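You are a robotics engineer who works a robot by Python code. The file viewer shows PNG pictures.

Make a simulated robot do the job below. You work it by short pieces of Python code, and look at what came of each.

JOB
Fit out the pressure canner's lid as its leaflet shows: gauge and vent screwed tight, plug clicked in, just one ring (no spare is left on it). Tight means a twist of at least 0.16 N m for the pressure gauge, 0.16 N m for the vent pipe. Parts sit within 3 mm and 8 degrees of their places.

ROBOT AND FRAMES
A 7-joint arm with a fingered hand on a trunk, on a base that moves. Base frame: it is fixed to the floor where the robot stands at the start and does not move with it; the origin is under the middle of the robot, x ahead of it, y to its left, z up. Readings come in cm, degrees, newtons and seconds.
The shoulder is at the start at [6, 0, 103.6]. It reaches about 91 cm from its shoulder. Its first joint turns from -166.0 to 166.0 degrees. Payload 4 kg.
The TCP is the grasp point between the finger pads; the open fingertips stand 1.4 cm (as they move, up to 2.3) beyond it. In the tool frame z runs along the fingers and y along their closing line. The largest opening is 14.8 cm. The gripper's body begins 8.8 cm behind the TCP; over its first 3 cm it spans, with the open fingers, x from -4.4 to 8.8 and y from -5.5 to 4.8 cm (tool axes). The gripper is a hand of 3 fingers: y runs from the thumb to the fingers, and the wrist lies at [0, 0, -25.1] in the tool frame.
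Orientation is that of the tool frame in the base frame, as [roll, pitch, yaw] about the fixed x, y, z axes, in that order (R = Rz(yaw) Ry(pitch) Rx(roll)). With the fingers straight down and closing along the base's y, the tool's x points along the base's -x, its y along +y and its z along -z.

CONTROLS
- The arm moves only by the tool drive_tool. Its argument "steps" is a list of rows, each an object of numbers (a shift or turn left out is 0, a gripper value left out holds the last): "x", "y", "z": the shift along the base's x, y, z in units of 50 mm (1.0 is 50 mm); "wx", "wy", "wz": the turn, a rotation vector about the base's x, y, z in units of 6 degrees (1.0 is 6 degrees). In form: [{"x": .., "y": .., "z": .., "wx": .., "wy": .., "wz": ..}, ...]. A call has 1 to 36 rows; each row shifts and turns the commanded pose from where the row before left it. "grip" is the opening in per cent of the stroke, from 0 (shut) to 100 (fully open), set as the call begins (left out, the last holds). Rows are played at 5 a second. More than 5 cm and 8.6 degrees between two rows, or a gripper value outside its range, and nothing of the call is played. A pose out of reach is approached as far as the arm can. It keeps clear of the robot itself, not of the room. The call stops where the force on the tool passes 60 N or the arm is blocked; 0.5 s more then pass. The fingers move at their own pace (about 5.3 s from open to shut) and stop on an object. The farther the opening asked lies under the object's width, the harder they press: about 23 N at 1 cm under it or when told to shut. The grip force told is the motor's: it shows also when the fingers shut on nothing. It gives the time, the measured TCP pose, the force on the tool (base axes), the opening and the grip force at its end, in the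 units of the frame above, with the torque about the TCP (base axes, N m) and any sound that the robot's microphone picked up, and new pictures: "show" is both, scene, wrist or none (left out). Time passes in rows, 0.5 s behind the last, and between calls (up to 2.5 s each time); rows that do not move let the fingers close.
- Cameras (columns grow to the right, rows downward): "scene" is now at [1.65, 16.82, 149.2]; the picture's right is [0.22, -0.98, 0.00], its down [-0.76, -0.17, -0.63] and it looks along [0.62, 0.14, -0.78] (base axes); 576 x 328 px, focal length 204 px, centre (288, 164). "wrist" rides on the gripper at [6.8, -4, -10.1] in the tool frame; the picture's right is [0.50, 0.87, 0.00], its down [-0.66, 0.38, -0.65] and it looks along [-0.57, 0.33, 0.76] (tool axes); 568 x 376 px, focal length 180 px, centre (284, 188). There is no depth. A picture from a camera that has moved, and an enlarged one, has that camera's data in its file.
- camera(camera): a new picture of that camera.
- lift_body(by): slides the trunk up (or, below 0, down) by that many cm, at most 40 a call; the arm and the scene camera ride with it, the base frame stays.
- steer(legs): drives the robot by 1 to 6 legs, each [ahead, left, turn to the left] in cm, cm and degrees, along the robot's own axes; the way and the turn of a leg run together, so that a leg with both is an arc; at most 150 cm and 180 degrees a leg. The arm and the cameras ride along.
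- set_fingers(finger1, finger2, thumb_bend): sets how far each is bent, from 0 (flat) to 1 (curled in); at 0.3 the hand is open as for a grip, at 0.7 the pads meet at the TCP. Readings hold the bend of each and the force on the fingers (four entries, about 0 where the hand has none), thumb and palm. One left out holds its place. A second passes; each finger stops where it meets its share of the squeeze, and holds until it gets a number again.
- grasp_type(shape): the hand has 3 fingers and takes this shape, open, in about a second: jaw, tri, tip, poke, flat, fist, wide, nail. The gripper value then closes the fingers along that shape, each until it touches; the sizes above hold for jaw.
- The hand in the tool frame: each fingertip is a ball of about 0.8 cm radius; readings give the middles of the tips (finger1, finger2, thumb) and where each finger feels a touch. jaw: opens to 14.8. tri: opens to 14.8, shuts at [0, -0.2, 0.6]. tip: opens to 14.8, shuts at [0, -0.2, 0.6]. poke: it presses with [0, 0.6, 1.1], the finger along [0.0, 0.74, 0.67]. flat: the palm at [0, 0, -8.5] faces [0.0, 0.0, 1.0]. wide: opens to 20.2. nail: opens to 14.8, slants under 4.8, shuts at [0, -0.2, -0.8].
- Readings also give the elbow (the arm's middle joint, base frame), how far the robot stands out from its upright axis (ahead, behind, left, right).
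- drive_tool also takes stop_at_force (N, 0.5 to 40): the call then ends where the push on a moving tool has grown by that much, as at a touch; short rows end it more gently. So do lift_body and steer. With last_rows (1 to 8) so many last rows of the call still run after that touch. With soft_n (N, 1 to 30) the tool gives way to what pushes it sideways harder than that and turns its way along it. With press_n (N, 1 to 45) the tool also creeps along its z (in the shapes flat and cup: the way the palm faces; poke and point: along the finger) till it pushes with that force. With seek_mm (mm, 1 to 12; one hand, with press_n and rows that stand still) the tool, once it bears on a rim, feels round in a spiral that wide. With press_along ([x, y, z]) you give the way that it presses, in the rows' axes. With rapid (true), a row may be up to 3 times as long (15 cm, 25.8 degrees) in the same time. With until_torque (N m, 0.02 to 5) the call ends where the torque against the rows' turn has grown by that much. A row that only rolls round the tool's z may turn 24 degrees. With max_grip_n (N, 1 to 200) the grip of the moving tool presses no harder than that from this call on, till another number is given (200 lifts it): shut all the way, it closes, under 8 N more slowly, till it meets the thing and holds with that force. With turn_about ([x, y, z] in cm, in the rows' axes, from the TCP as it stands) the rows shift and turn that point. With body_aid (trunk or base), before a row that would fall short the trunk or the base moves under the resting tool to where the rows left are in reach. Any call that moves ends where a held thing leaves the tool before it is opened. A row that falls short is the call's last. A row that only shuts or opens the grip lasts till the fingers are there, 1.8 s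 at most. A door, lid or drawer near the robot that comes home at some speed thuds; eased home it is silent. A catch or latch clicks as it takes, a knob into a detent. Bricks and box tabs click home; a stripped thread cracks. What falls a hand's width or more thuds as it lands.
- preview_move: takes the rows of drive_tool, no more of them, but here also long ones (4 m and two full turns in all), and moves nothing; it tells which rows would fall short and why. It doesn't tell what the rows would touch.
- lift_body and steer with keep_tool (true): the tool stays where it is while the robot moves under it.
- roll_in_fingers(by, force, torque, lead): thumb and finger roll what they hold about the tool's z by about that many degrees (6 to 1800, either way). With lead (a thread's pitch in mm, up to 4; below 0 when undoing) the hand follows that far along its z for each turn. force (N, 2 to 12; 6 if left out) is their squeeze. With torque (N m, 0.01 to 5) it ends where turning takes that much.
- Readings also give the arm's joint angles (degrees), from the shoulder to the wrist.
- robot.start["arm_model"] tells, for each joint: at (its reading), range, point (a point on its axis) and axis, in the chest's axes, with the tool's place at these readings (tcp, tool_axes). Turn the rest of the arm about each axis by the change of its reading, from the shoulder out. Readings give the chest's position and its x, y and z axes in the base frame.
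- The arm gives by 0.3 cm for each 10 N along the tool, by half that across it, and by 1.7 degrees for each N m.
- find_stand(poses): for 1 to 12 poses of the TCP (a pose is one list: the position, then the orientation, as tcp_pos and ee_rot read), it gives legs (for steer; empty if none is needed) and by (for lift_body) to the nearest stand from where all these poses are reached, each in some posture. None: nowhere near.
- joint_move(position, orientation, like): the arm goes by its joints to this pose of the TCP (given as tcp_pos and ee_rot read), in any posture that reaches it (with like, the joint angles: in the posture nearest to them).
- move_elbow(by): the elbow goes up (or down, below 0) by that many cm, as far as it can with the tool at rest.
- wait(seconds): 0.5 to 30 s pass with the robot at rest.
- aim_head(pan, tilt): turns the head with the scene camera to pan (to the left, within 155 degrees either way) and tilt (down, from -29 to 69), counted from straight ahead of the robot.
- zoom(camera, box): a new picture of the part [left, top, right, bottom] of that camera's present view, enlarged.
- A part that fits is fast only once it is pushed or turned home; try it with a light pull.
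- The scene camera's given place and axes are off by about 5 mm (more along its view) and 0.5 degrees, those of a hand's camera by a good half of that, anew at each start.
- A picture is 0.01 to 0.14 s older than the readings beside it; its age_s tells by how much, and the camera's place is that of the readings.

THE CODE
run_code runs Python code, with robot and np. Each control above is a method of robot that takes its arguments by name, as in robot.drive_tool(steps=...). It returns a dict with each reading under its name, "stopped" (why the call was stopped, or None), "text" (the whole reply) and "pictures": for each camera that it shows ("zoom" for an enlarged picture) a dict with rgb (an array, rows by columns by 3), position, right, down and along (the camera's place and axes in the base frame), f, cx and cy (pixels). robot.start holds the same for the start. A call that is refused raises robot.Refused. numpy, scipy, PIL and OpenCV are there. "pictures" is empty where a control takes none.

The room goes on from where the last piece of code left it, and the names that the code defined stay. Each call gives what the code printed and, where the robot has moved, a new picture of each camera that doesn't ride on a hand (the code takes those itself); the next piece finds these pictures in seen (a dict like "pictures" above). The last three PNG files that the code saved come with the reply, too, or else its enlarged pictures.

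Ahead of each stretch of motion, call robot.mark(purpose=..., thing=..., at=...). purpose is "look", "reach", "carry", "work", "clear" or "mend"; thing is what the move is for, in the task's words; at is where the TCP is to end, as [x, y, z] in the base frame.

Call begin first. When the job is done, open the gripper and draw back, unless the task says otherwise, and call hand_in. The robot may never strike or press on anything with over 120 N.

Request:
begin()

```text
The code runs in /workdir/runs/start0.
time: 0.0
tcp_pos: [35.15, -5.94, 113.13]
ee_rot: [179.9, -0.1, -180.0]
contact_force: [-0.1, -0.2, -0.1]
moment: [0.0, 0.01, 0.0]
width: 14.79
grasp_force: 0.1
shape: jaw
bend: [0.3, 0.3, 0.3]
finger forces: [0.0, 0.1, 0.0, 0.0, 0.0, 0.0]
fingertips: [[7.18, 4.05, 0.58], [-7.11, 4.12, 0.62], [0.03, -8.22, 0.59]]
joint angles: [14.2, -11.0, 2.2, 105.9, 0.4, 85.1, -102.1]
elbow: [3.33, 0.84, 137.23]
trunk travel left (down, up): [-47.1, 11.9]
robot x, y, heading: [-0.18, -0.05, -0.3]
stands out: [43.3, 28.5, 34.0, 26.1]
chest position: [-0.04, 0.03, 103.61]
chest axes: [[1.0, 0.0, 0.0], [0.0, 1.0, -0.0001], [0.0, 0.0001, 1.0]]
head pan, tilt: [12.7, 50.9]
at 0 s; pictures: scene
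```

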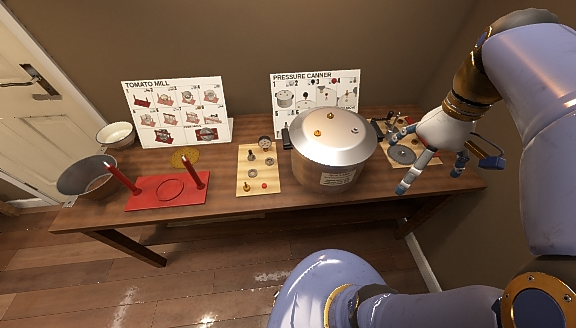

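```python
from PIL import Image
print(robot.start.keys())
print(robot.start['arm_model'])
def zs(cam,box,name):
    r=robot.zoom(camera=cam,box=box)
    p=r['pictures']['zoom']
    Image.fromarray(p['rgb']).save(name)
    print(name,p['rgb'].shape,{k:v for k,v in p.items() if k!='rgb'})
    return p
a=zs('scene',[265,62,365,132],'a.png')
b=zs('scene',[220,130,300,200],'b.png')
c=zs('scene',[280,95,390,195],'c.png')
```

```text
dict_keys(['stopped', 'text', 'time', 'tcp_pos', 'ee_rot', 'contact_force', 'moment', 'width', 'grasp_force', 'shape', 'bend', 'finger forces', 'fingertips', 'joint angles', 'elbow', 'trunk travel left (down, up)', 'robot x, y, heading', 'stands out', 'chest position', 'chest axes', 'head pan, tilt', 'pictures', 'arm_model'])
{'at': [14.22, -11.02, 2.19, 105.94, 0.42, 85.07, -102.1], 'range': [[-164.0, 164.0], [-84.0, 118.0], [-147.0, 147.0], [2.0, 147.0], [-164.0, 164.0], [-115.0, 115.0], [-172.0, 172.0]], 'point': [[6.0, 0.0, -16.17], [6.0, -0.01, 0.02], [4.13, 0.47, 9.93], [3.27, 0.83, 33.76], [13.67, -1.37, 36.5], [35.09, -5.97, 34.61], [35.09, -5.97, 27.61]], 'axis': [[0.0, 0.0001, -1.0], [0.2457, 0.9693, 0.0001], [-0.1852, 0.0469, 0.9816], [0.2091, 0.9779, -0.0073], [0.9741, -0.2089, -0.086], [0.2097, 0.9778, 0.0], [-0.0001, 0.0001, -1.0]], 'slides': [False, False, False, False, False, False, False], 'tcp': [35.09, -5.97, 9.54], 'tool_axes': [[-1.0, 0.0001, 0.0001], [0.0001, 1.0, 0.0001], [-0.0001, 0.0001, -1.0]]}
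a.png (328, 576, 3) {'position': array([  1.65,  16.82, 149.2 ]), 'right': array([ 2.194e-01, -9.756e-01,  1.000e-04]), 'down': array([-0.7571, -0.1703, -0.6307]), 'along': array([ 0.6153,  0.1383, -0.7761]), 'f': 954.9, 'cx': 161.5, 'cy': 477.9, 'age_s': 0.046}
b.png (328, 576, 3) {'position': array([  1.65,  16.82, 149.2 ]), 'right': array([ 2.194e-01, -9.756e-01,  1.000e-04]), 'down': array([-0.7571, -0.1703, -0.6307]), 'along': array([ 0.6153,  0.1383, -0.7761]), 'f': 954.9, 'cx': 419.2, 'cy': 159.3, 'age_s': 0.046}
c.png (328, 576, 3) {'position': array([  1.65,  16.82, 149.2 ]), 'right': array([ 2.194e-01, -9.756e-01,  1.000e-04]), 'down': array([-0.7571, -0.1703, -0.6307]), 'along': array([ 0.6153,  0.1383, -0.7761]), 'f': 668.5, 'cx': 133.8, 'cy': 226.3, 'age_s': 0.046}
at 0 s; pictures: a.png, b.png, c.png
```

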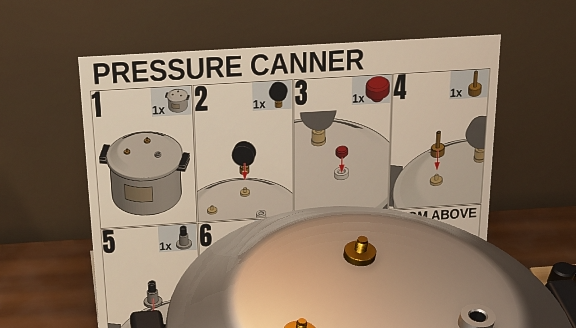

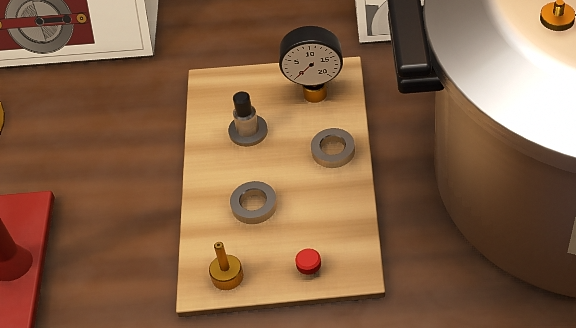

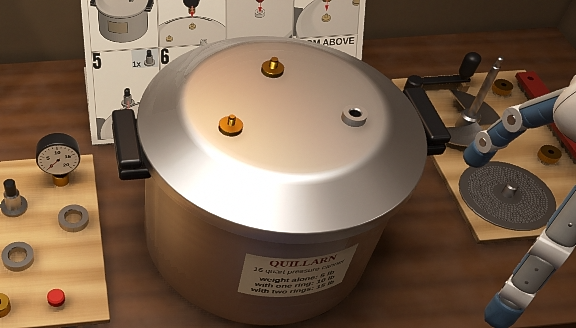

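```python
def zs(cam,box,name,up=2):
    r=robot.zoom(camera=cam,box=box)
    p=r['pictures']['zoom']
    im=Image.fromarray(p['rgb'])
    im=im.resize((im.width*up,im.height*up),Image.LANCZOS)
    if name: im.save(name)
    print(name,p['rgb'].shape,{k:v for k,v in p.items() if k in('f','cx','cy')})
    return p
a=zs('scene',[268,68,328,108],'a.png')
b=zs('scene',[308,68,368,108],'b.png')
c=zs('scene',[262,100,322,145],'c.png')
```

```text
a.png (328, 576, 3) {'f': 1671.2, 'cx': 206.0, 'cy': 787.2}
b.png (328, 576, 3) {'f': 1671.2, 'cx': -122.0, 'cy': 787.2}
c.png (328, 576, 3) {'f': 1485.5, 'cx': 258.8, 'cy': 466.5}
at 0 s; pictures: a.png, b.png, c.png
```

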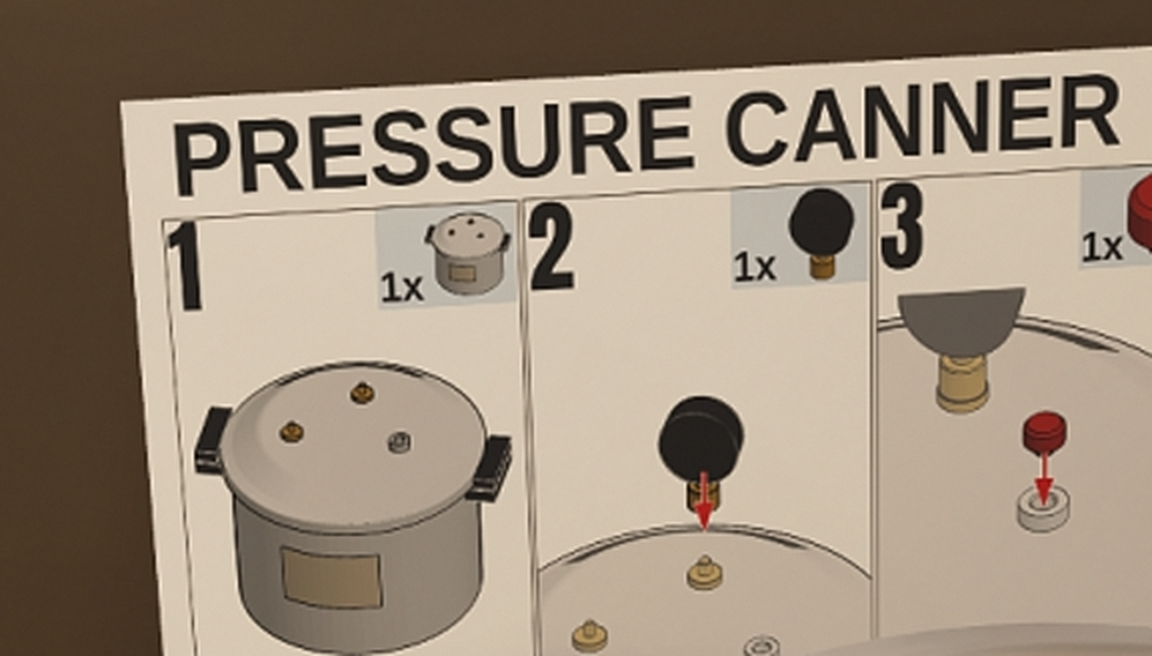

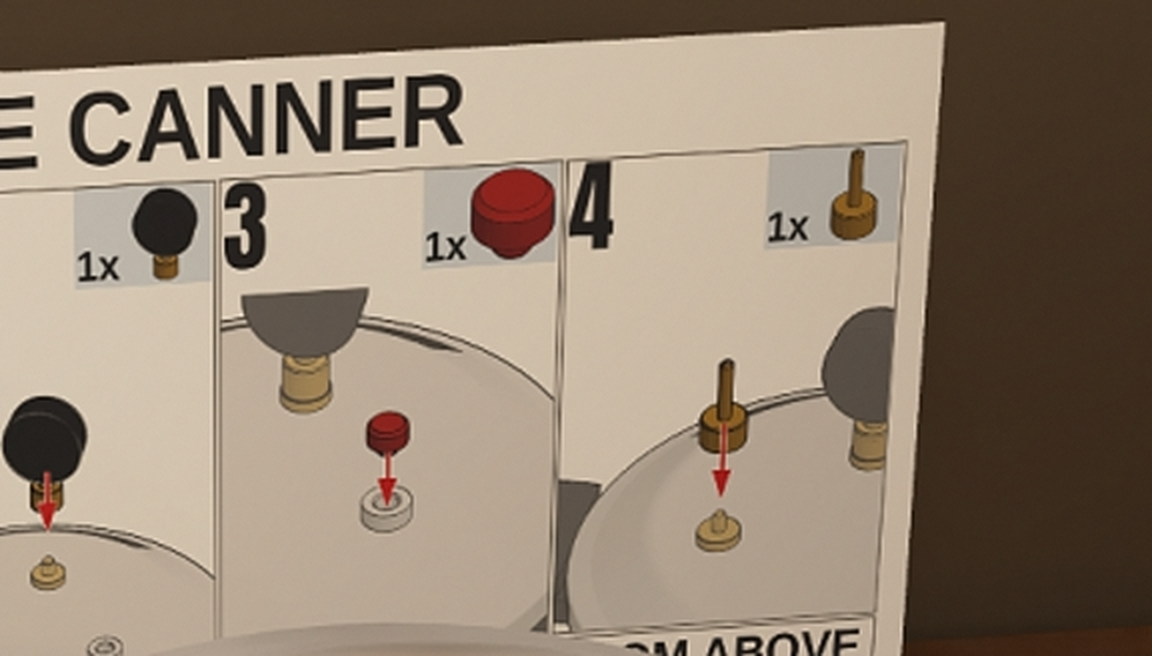

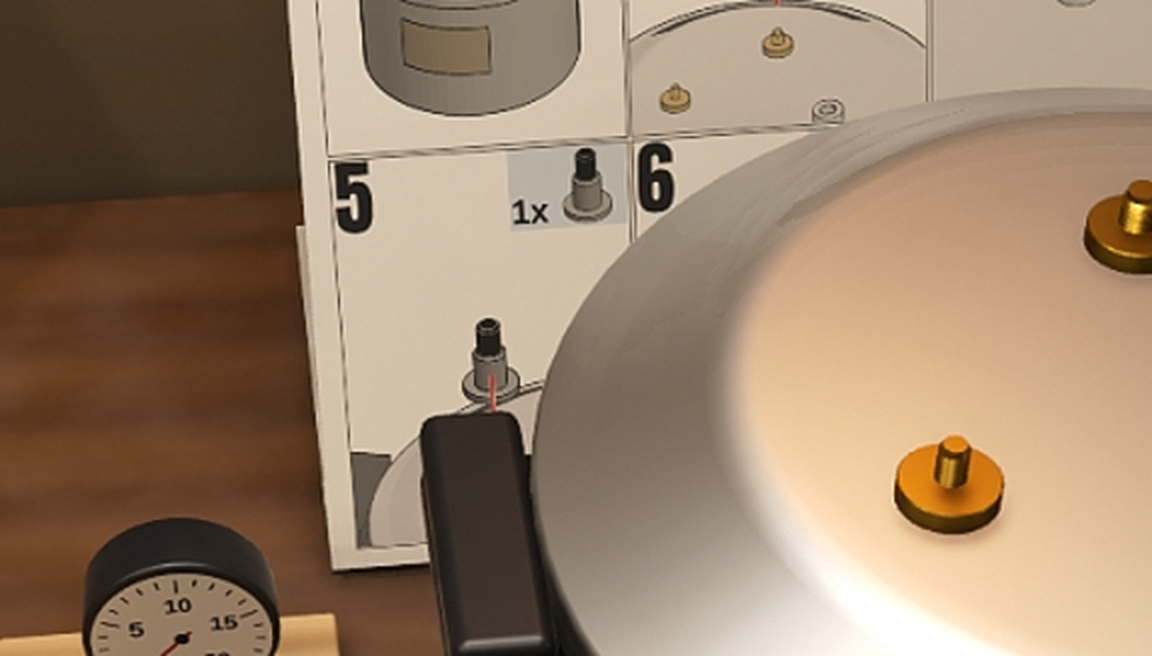

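```python
np.set_printoptions(precision=3,suppress=True,linewidth=150)
def cam(c,name=None,up=2):
    r=robot.camera(camera=c)
    p=r['pictures'][c]
    if name:
        im=Image.fromarray(p['rgb']); im.resize((im.width*up,im.height*up),Image.LANCZOS).save(name)
    return p
w0=cam('wrist','a.png')
s0=cam('scene','b.png')
print({k:v for k,v in w0.items() if k!='rgb'})
print({k:v for k,v in s0.items() if k!='rgb'})
```

```text
{'position': array([ 28.23,  -9.71, 123.33]), 'right': array([-0.5  ,  0.866, -0.001]), 'down': array([0.655, 0.379, 0.654]), 'along': array([ 0.567,  0.326, -0.757]), 'f': 180.2, 'cx': 284.0, 'cy': 188.0, 'age_s': 0.038}
{'position': array([  1.65,  16.82, 149.2 ]), 'right': array([ 0.219, -0.976,  0.   ]), 'down': array([-0.757, -0.17 , -0.631]), 'along': array([ 0.615,  0.138, -0.776]), 'f': 203.8, 'cx': 288.0, 'cy': 164.0, 'age_s': 0.046}
at 0 s; pictures: a.png, b.png
```

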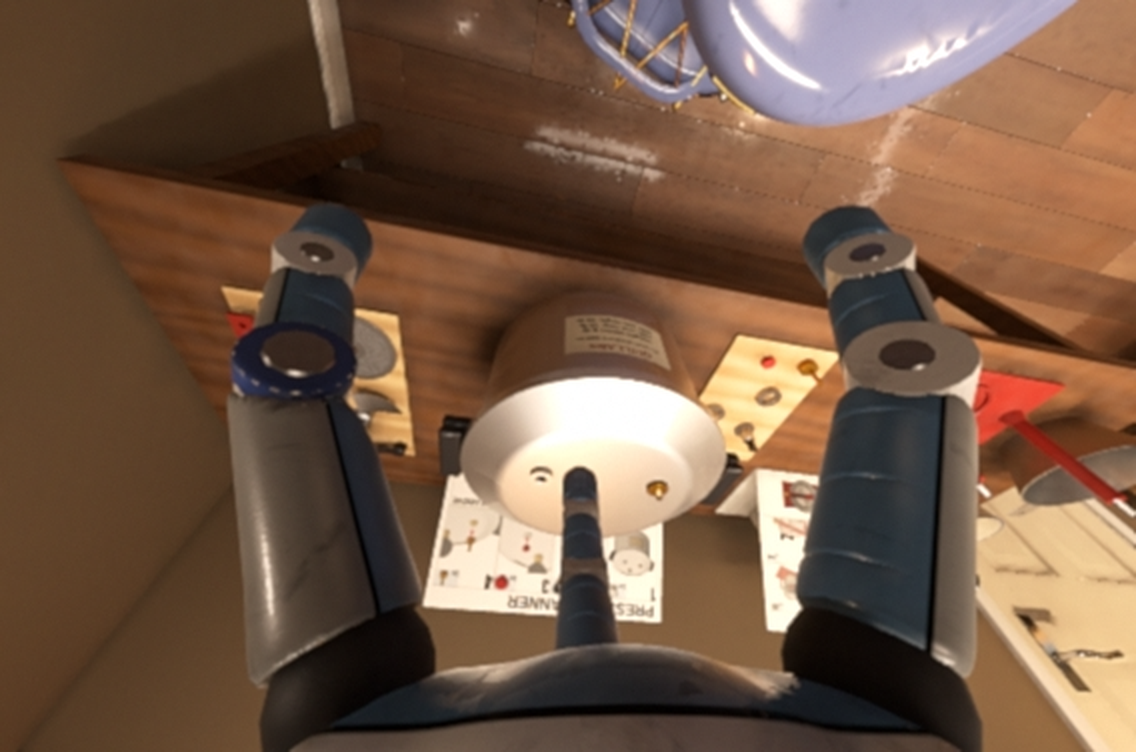

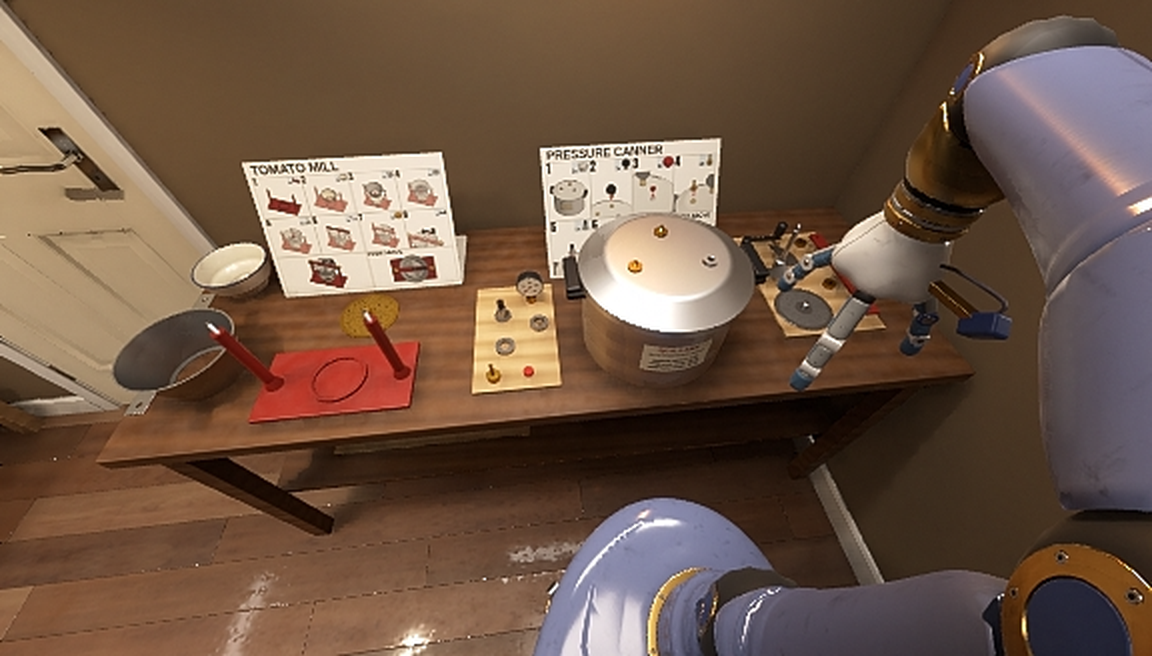

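```python
def ray(p,u,v):
    d=np.array(p['along'])+np.array(p['right'])*(u-p['cx'])/p['f']+np.array(p['down'])*(v-p['cy'])/p['f']
    return np.array(p['position'],float),d/np.linalg.norm(d)
def tri(*rays):
    A=np.zeros((3,3));b=np.zeros(3)
    for o,d in rays:
        M=np.eye(3)-np.outer(d,d);A+=M;b+=M@o
    X=np.linalg.solve(A,b)
    return X,[round(float(np.linalg.norm(np.cross(X-o,d))),3) for o,d in rays]
def onz(p,u,v,z):
    o,d=ray(p,u,v);return o+d*(z-o[2])/d[2]
def proj(p,X):
    d=np.array(X,float)-p['position']
    z=d@p['along'];return np.stack([p['cx']+p['f']*(d@p['right'])/z,p['cy']+p['f']*(d@p['down'])/z],-1)
wA=zs('wrist',[340,160,435,223],'a.png')
wB=zs('wrist',[255,210,350,273],'b.png')
sA=zs('scene',[210,141,306,196],'c.png')
```

```text
a.png (376, 568, 3) {'f': 1075.4, 'cx': -333.7, 'cy': 167.1}
b.png (376, 568, 3) {'f': 1075.4, 'cx': 173.6, 'cy': -131.3}
c.png (328, 576, 3) {'f': 1215.4, 'cx': 466.9, 'cy': 137.2}
at 0 s; pictures: a.png, b.png, c.png
```

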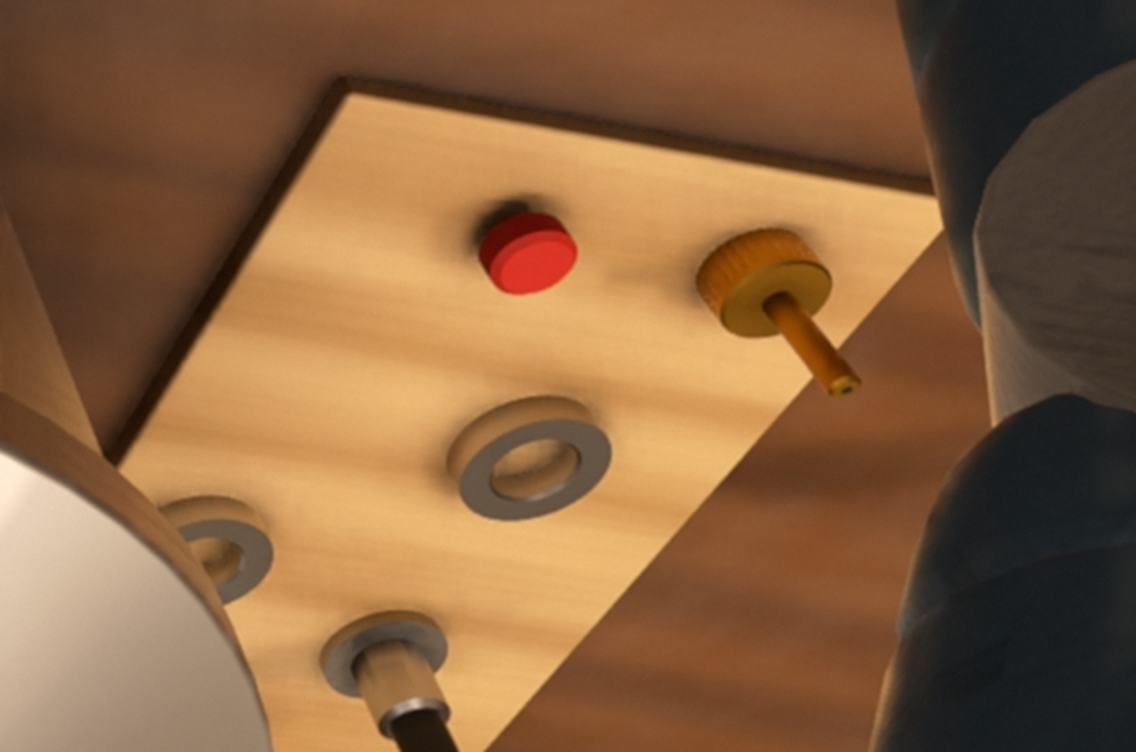

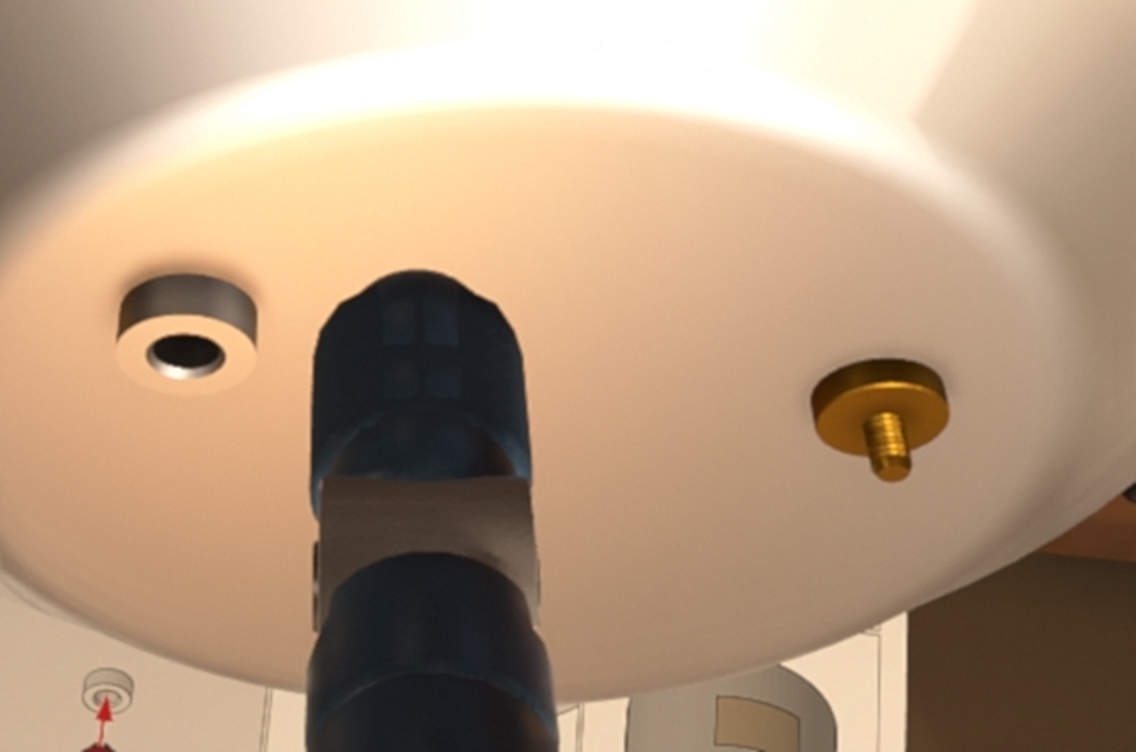

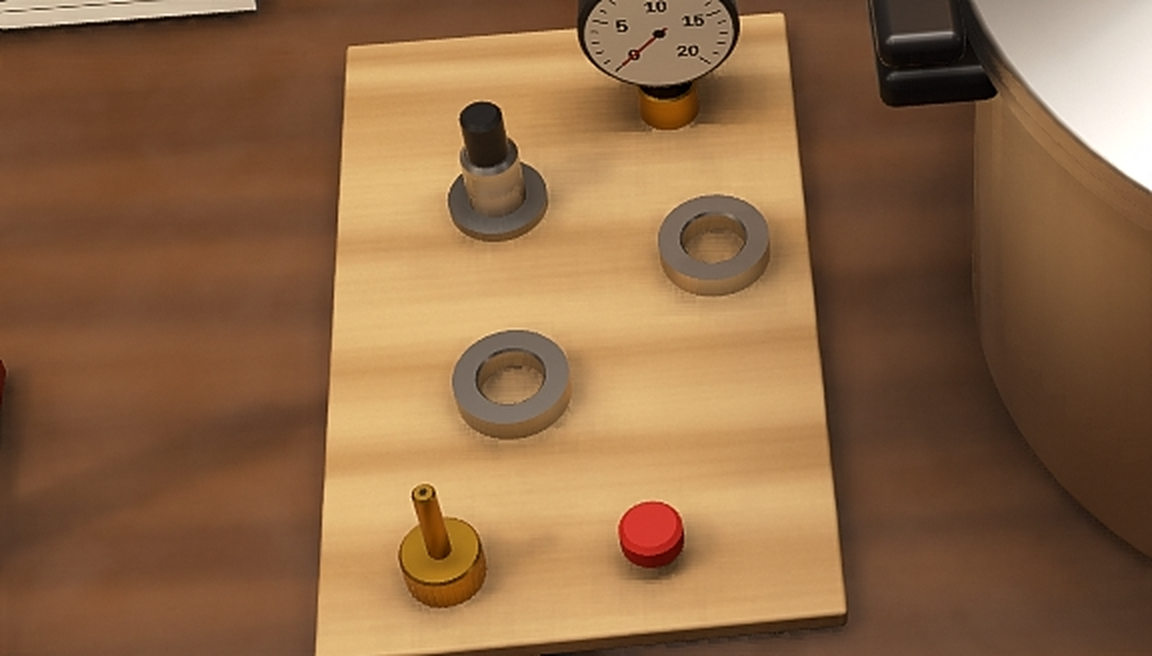

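```python
sB=zs('scene',[290,100,386,155],'a.png')
sC=zs('scene',[220,120,316,175],'b.png')
def R2(p,u,v): return ray(p,u/2,v/2)
print('plug top',tri(R2(wA,534,262),R2(sA,651,526)))
print('vent tip',tri(R2(wA,845,387),R2(sA,423,492)))
print('vent disc',tri(R2(wA,777,298),R2(sA,439,550)))
print('ring1',tri(R2(wA,536,469),R2(sA,511,376)))
print('board corner',tri(R2(wA,350,93),R2(sA,846,611)))
```

```text
a.png (328, 576, 3) {'f': 1215.4, 'cx': -10.2, 'cy': 381.7}
b.png (328, 576, 3) {'f': 1215.4, 'cx': 407.3, 'cy': 262.4}
plug top (array([43.848, 36.18 , 78.863]), [0.494, 0.494])
vent tip (array([41.441, 42.965, 82.304]), [0.443, 0.443])
vent disc (array([41.418, 42.98 , 78.766]), [0.47, 0.47])
ring1 (array([49.35 , 43.225, 78.232]), [0.46, 0.46])
board corner (array([42.94 , 29.094, 77.293]), [0.514, 0.514])
at 0 s; pictures: a.png, b.png
```

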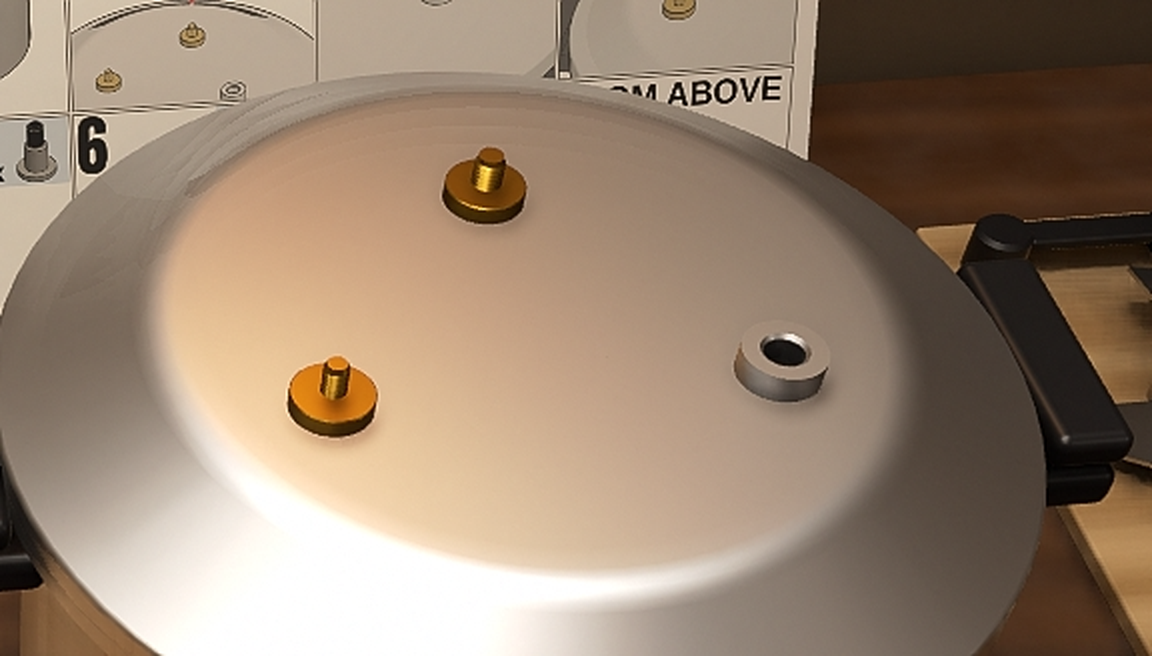

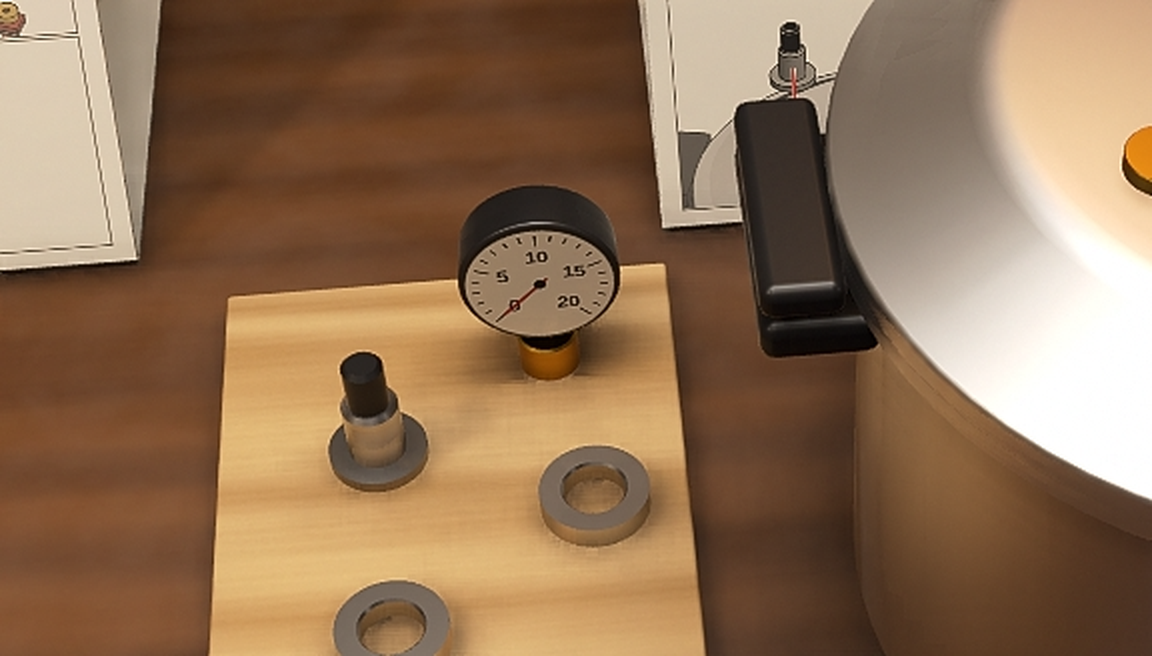

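```python
print('vent stud top',tri(R2(wB,891,468),R2(sB,337,362)))
print('vent stud disc',tri(R2(wB,881,418),R2(sB,333,393)))
print('socket',tri(R2(wB,186,356),R2(sB,785,349)))
zb=77.3
print('gauge base',onz(sC,550/2,355/2,zb))
print('weight base',onz(sC,379/2,455/2,zb+0.3))
print('ring2',onz(sC,594/2,487/2,zb+1))
print('gauge stud',onz(sB,491/2,155/2,101.2))
for nm,uv in dict(a=(229,297),b=(665,265)).items(): print(nm,onz(sC,uv[0]/2,uv[1]/2,zb))
for uv in [(98,462),(972,372),(838,210),(560,410)]: print('table',onz(s0,uv[0]/2,uv[1]/2,76.5))
hS=zs('scene',[385,110,505,200],'a.png')
hW=zs('wrist',[100,80,500,345],'b.png')
```

```text
vent stud top (array([ 56.223,  18.469, 101.225]), [0.386, 0.386])
vent stud disc (array([ 56.152,  18.44 , 100.138]), [0.345, 0.345])
socket (array([ 61.057,   5.484, 100.171]), [0.328, 0.328])
gauge base [64.931 42.002 77.3  ]
weight base [58.11  46.859 77.6  ]
ring2 [57.826 38.053 78.3  ]
gauge stud [ 67.72   14.931 101.2  ]
a [65.165 55.857 77.3  ]
b [70.914 38.789 77.3  ]
table [  9.715 107.471  76.5  ]
table [ 65.965 -54.488  76.5  ]
table [121.154 -37.021  76.5  ]
table [38.232 28.28  76.5  ]
a.png (328, 576, 3) {'f': 742.7, 'cx': -284.2, 'cy': 196.8}
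b.png (376, 568, 3) {'f': 255.7, 'cx': 261.3, 'cy': 153.2}
at 0 s; pictures: a.png, b.png
```

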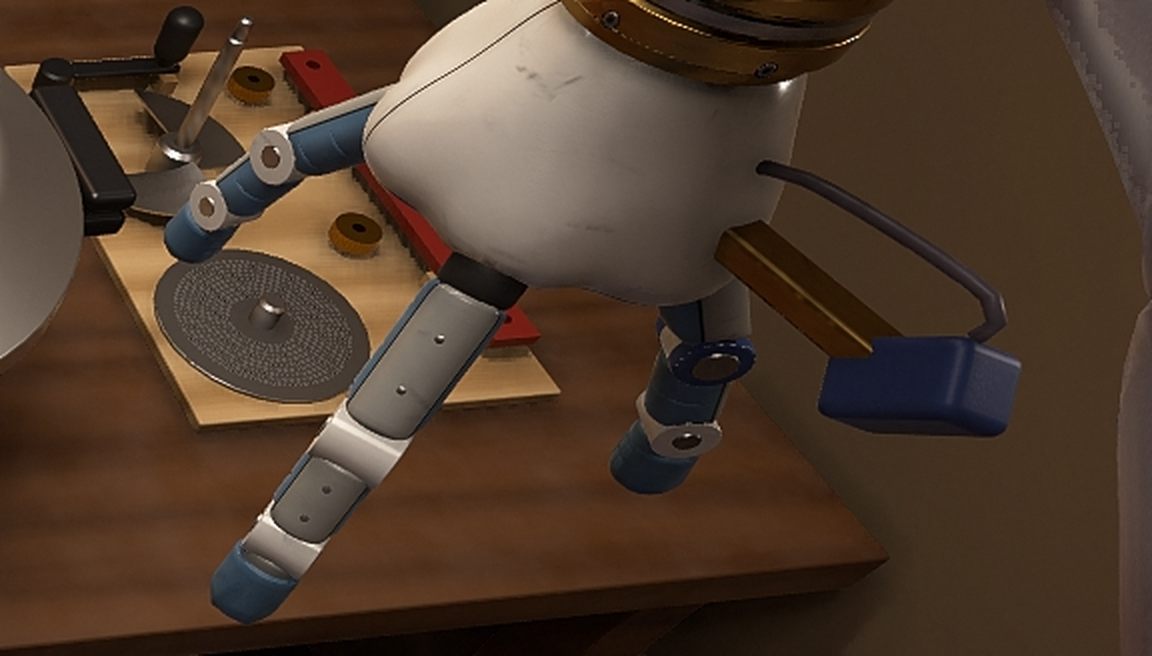

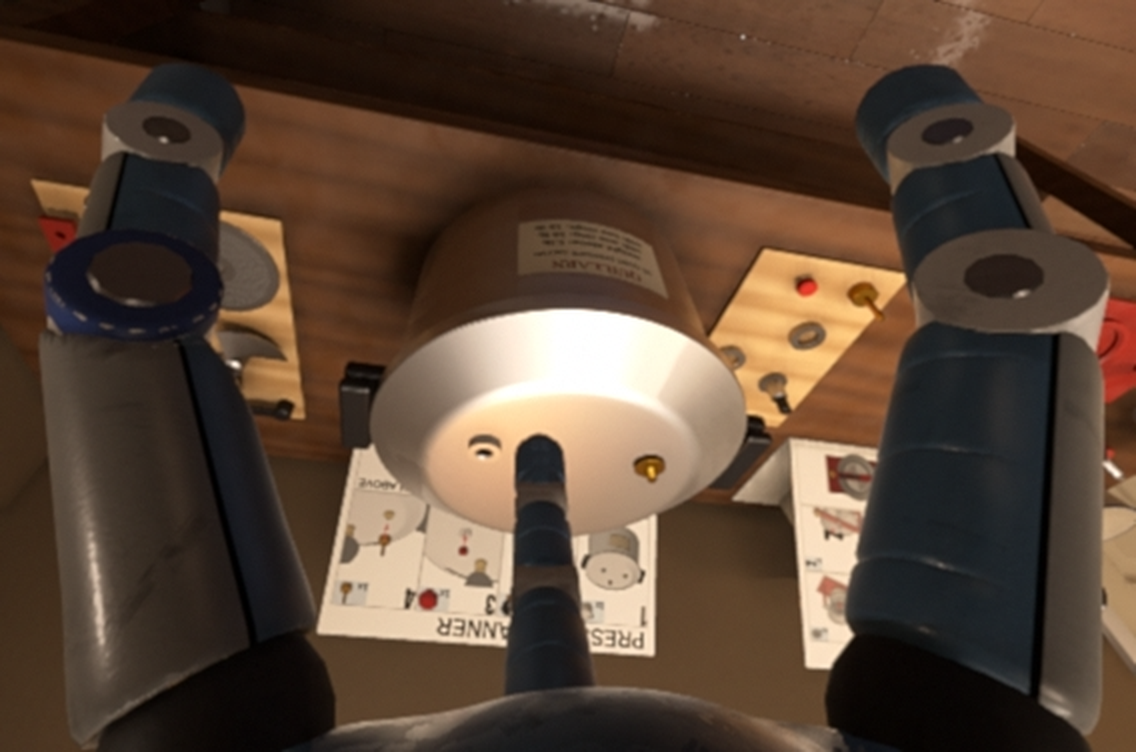

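```python
print(tri(R2(w0,830,125),R2(s0,640,500)))
for z in (20,30,40,60): print(z,onz(w0,830/2,125/2,z),onz(s0,660/2,498/2,z),onz(s0,545/2,620/2,z),onz(w0,1070/2,5/2,z),onz(w0,660/2,100/2,z))
poses=[[65,42,82,180,0,180],[58,47,80,180,0,180],[41.4,43,78,180,0,180],[43.8,36,78,180,0,180],[67.7,15,112,180,0,180],[61,5.5,102,180,0,180],[56,18.5,114,180,0,180],[65,42,112,180,0,180]]
print(robot.find_stand(poses=poses)['text'])
a=zs('scene',[230,228,406,328],'a.png')
b=zs('wrist',[270,0,568,150],'b.png')
```

```text
(array([20.982, 11.36 , 86.974]), [0.468, 0.468])
20 [ 6.664 49.211 20.   ] [44.514  0.186 20.   ] [ 7.567 26.342 20.   ] [-29.819  72.749  20.   ] [23.067 11.386 20.   ]
30 [ 8.751 43.509 30.   ] [41.196  1.473 30.   ] [ 7.109 25.605 30.   ] [-24.202  64.769  30.   ] [23.566  9.344 30.   ]
40 [10.838 37.807 40.   ] [37.879  2.761 40.   ] [ 6.651 24.868 40.   ] [-18.584  56.789  40.   ] [24.066  7.302 40.   ]
60 [15.012 26.402 60.   ] [31.243  5.336 60.   ] [ 5.735 23.394 60.   ] [-7.348 40.828 60.   ] [25.065  3.219 60.   ]
legs: [[22.5, 7.5, 0.0]]
by: 10.0
a.png (328, 576, 3) {'f': 667.0, 'cx': 189.8, 'cy': -208.7}
b.png (376, 568, 3) {'f': 343.5, 'cx': 26.7, 'cy': 358.3}
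at 0 s; pictures: scene, a.png, b.png
```

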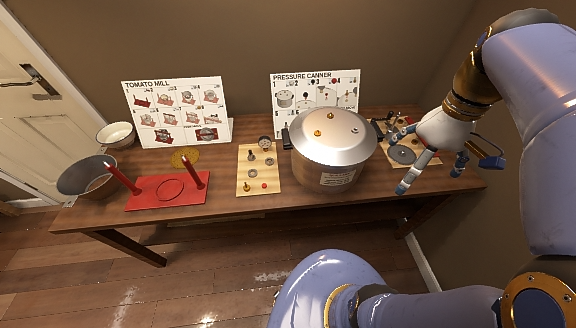

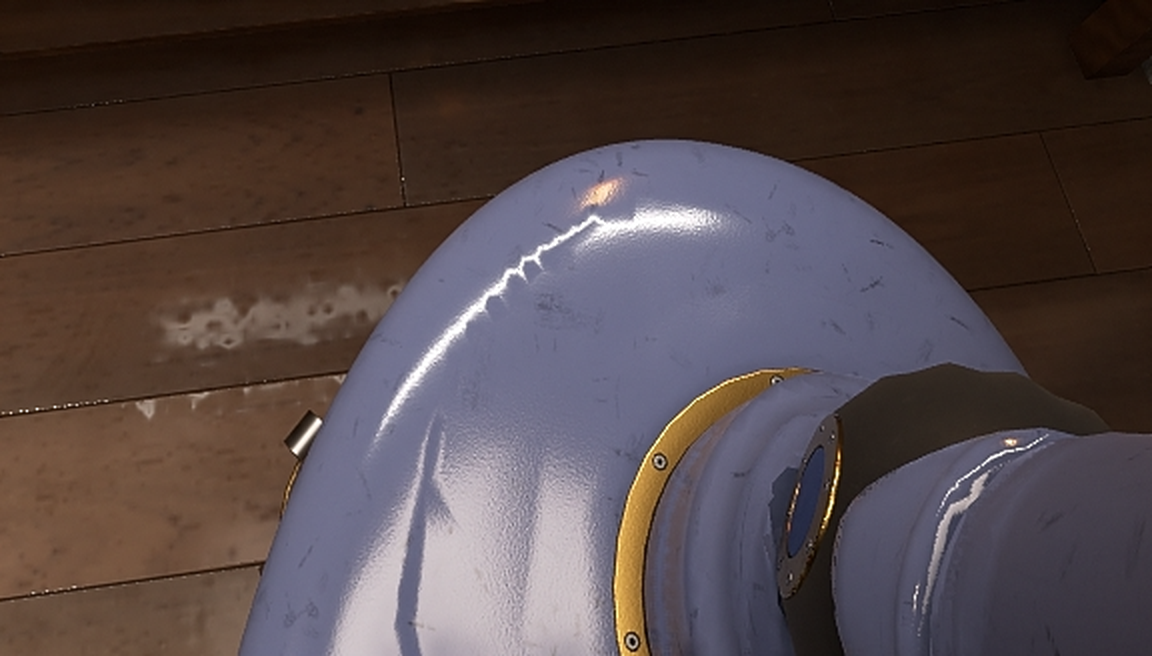

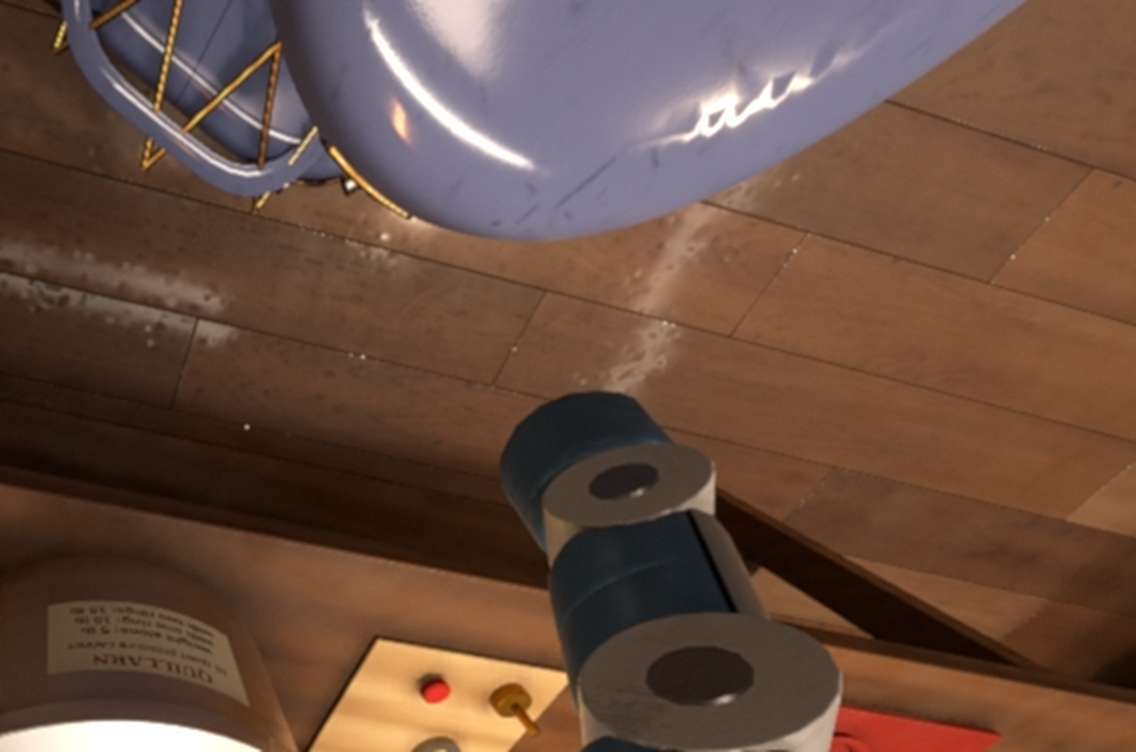

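```python
import time, cv2, pickle
from scipy.spatial.transform import Rotation as Rot
SZ={'scene':(576,328),'wrist':(568,376)}
def mosaic(c,box=None,k=4):
    W,H=SZ[c]; base=robot.camera(camera=c); p0=base['pictures'][c]
    if box is None: box=[0,0,W,H]
    tw,th=W/k,H/k
    l,t,r,b=box
    out=np.zeros((int((b-t)*k),int((r-l)*k),3),np.uint8)
    F=p0['f']*k; CX=(p0['cx']-l)*k; CY=(p0['cy']-t)*k
    nx=int(np.ceil((r-l)/(tw-2)));ny=int(np.ceil((b-t)/(th-2)))
    for i in range(nx):
        for j in range(ny):
            x0=min(l+i*(tw-2),W-tw);y0=min(t+j*(th-2),H-th)
            p=robot.zoom(camera=c,box=[round(x0),round(y0),round(x0)+int(np.ceil(tw)) if round(x0)+np.ceil(tw)<=W else W,min(H,round(y0)+int(np.ceil(th)))])['pictures']['zoom']
            s=F/p['f']
            M=np.array([[s,0,CX-0.5-s*(p['cx']-0.5)],[0,s,CY-0.5-s*(p['cy']-0.5)]])
            im=cv2.warpAffine(p['rgb'],M,out.shape[1::-1],flags=cv2.INTER_CUBIC,borderMode=cv2.BORDER_REPLICATE)
            m=cv2.warpAffine(np.ones(p['rgb'].shape[:2],np.uint8),M,out.shape[1::-1],flags=cv2.INTER_NEAREST)>0
            out[m]=im[m]
    d={kk:np.array(p0[kk]) for kk in('position','right','down','along')}
    d.update(rgb=out,f=F,cx=CX,cy=CY,cam=c,k=k,box=box)
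    return d
V={}
t=time.time()
V['s0']=mosaic('scene',[110,60,450,220],6)
V['w0']=mosaic('wrist',[160,130,440,320],6)
print(time.time()-t)
r=robot.camera(camera='wrist');print(r['text'])
Image.fromarray(V['s0']['rgb']).save('a.png')
```

```text
18.416404247283936
taken
at 0 s; pictures: none, as the robot has not moved
```

View /workdir/runs/start0/a.png

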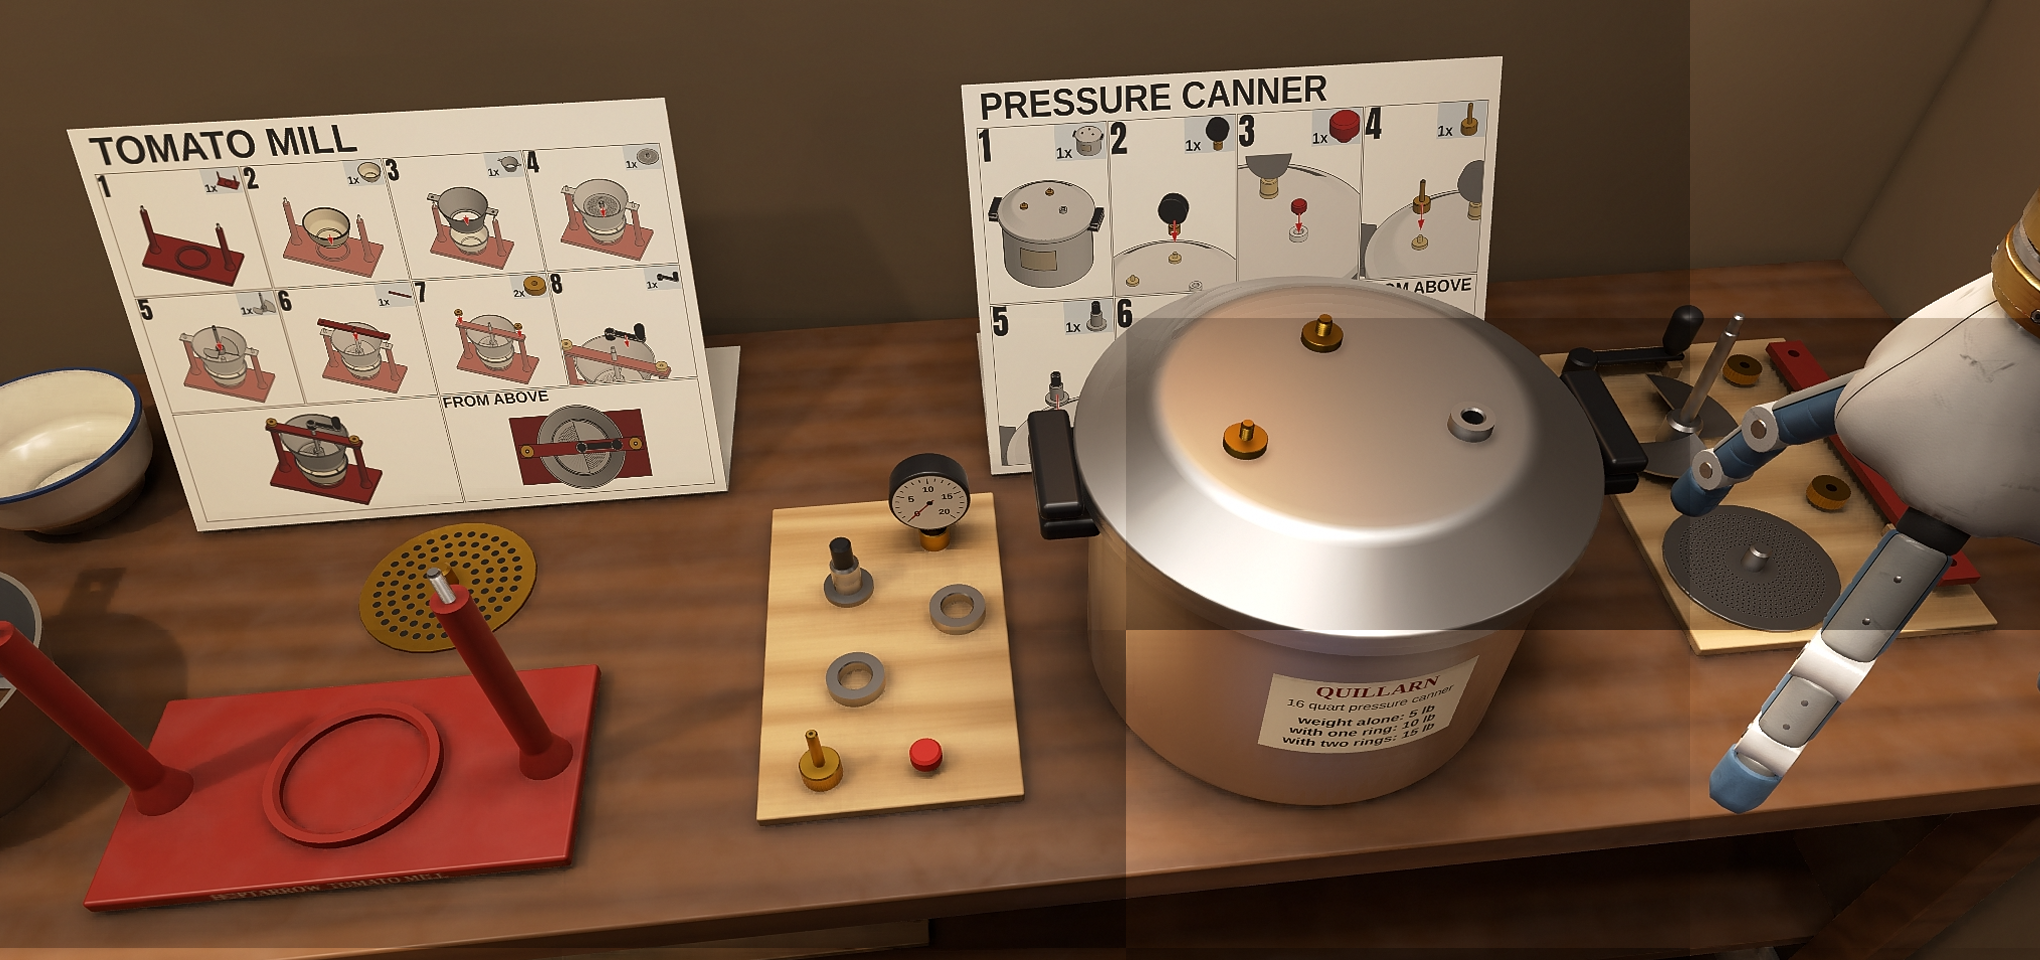

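```python
V['w0']['read']=V['s0']['read']={k:v for k,v in robot.start.items() if k!='pictures'}
robot.mark(purpose='reach',thing='pressure gauge',at=[44.2,18.5,113.1])
r=robot.steer(legs=[[11.0,11.1,19.0]])
print(r['text']); last=r
w=cam('wrist','a.png')
```

```text
time: 1.7
tcp_pos: [44.0, 18.72, 113.17]
ee_rot: [-180.0, 0.0, -160.7]
contact_force: [-0.3, 0.3, 0.2]
moment: [-0.04, 0.0, 0.0]
width: 14.79
grasp_force: 0.0
shape: jaw
bend: [0.3, 0.3, 0.3]
finger forces: [0.1, 0.0, 0.1, 0.1, 0.0, 0.0]
fingertips: [[7.18, 4.05, 0.58], [-7.11, 4.12, 0.62], [0.03, -8.22, 0.59]]
joint angles: [14.2, -11.0, 2.2, 105.9, 0.4, 85.1, -102.1]
elbow: [11.43, 14.58, 137.3]
trunk travel left (down, up): [-47.1, 11.9]
robot x, y, heading: [8.54, 12.94, 19.2]
stands out: [43.4, 31.3, 34.0, 30.3]
chest position: [8.99, 12.76, 103.5]
chest axes: [[0.9436, 0.3312, -0.0001], [-0.3312, 0.9436, -0.0003], [0.0, 0.0003, 1.0]]
head pan, tilt: [12.7, 50.9]
at 2 s; pictures: scene, a.png
```

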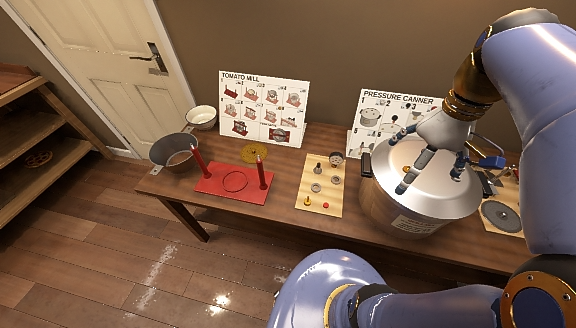

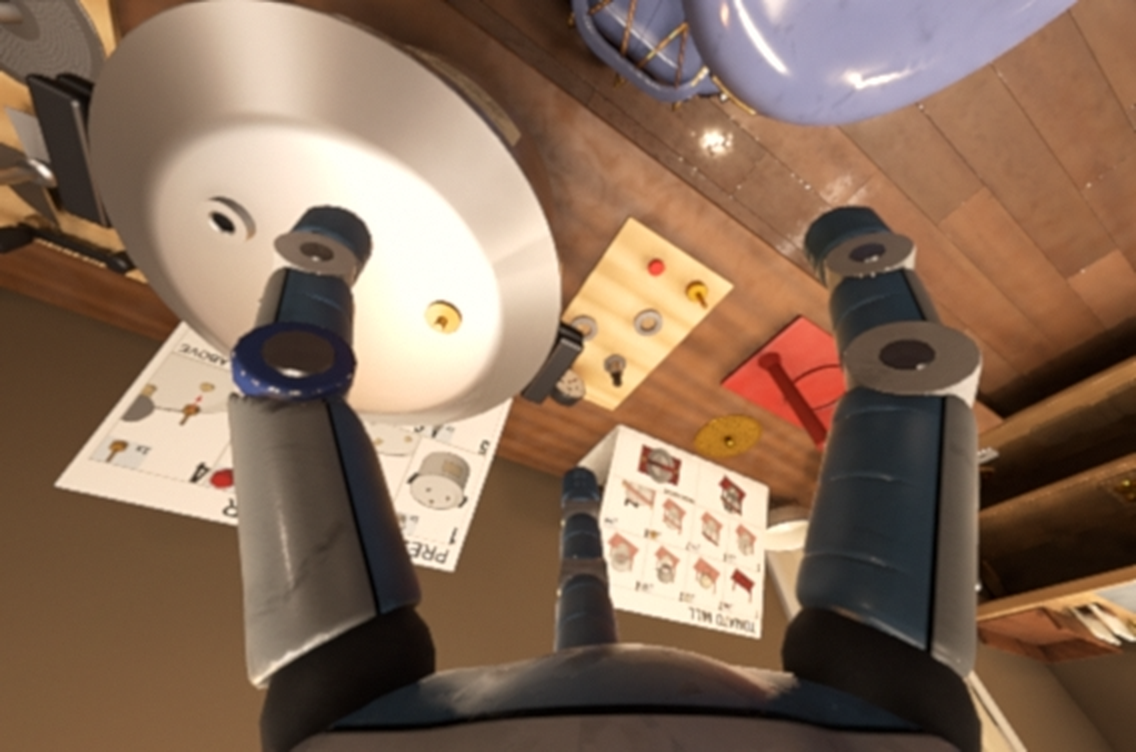

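```python
def rd(r): return {k:v for k,v in r.items() if k!='pictures'}
V['s1']=mosaic('scene',[180,60,500,250],6);V['s1']['read']=rd(last)
V['w1']=mosaic('wrist',[10,80,420,325],6);V['w1']['read']=rd(last)
def save(p,name,box=None,up=1):
    im=Image.fromarray(p['rgb'])
    if box: im=im.crop(box)
    if up!=1: im=im.resize((int(im.width*up),int(im.height*up)),Image.LANCZOS)
    im.save(name)
for k in V: save(V[k],k+'.png')
a=zs('scene',[335,108,431,163],'a.png')
for k in('w0','w1','s0','s1'):
    print(k,V[k]['position'],V[k]['right'].tolist(),V[k]['down'].tolist(),V[k]['along'].tolist())
```

```text
a.png (328, 576, 3) {'f': 1215.4, 'cx': -278.5, 'cy': 334.0}
w0 [ 28.23  -9.71 123.33] [-0.4998, 0.8662, -0.0012] [0.6552, 0.379, 0.6537] [0.5665, 0.3259, -0.7568]
w1 [ 38.83  12.8  123.3 ] [-0.7587, 0.6515, -0.0011] [0.493, 0.5752, 0.6528] [0.4259, 0.4947, -0.7575]
s0 [  1.65  16.82 149.2 ] [0.2194, -0.9756, 0.0001] [-0.7571, -0.1703, -0.6307] [0.6153, 0.1383, -0.7761]
s1 [  4.94  29.19 149.2 ] [0.5301, -0.8479, 0.0002] [-0.6581, -0.4116, -0.6305] [0.5347, 0.3341, -0.7762]
at 2 s; pictures: w0.png, s1.png, a.png
```

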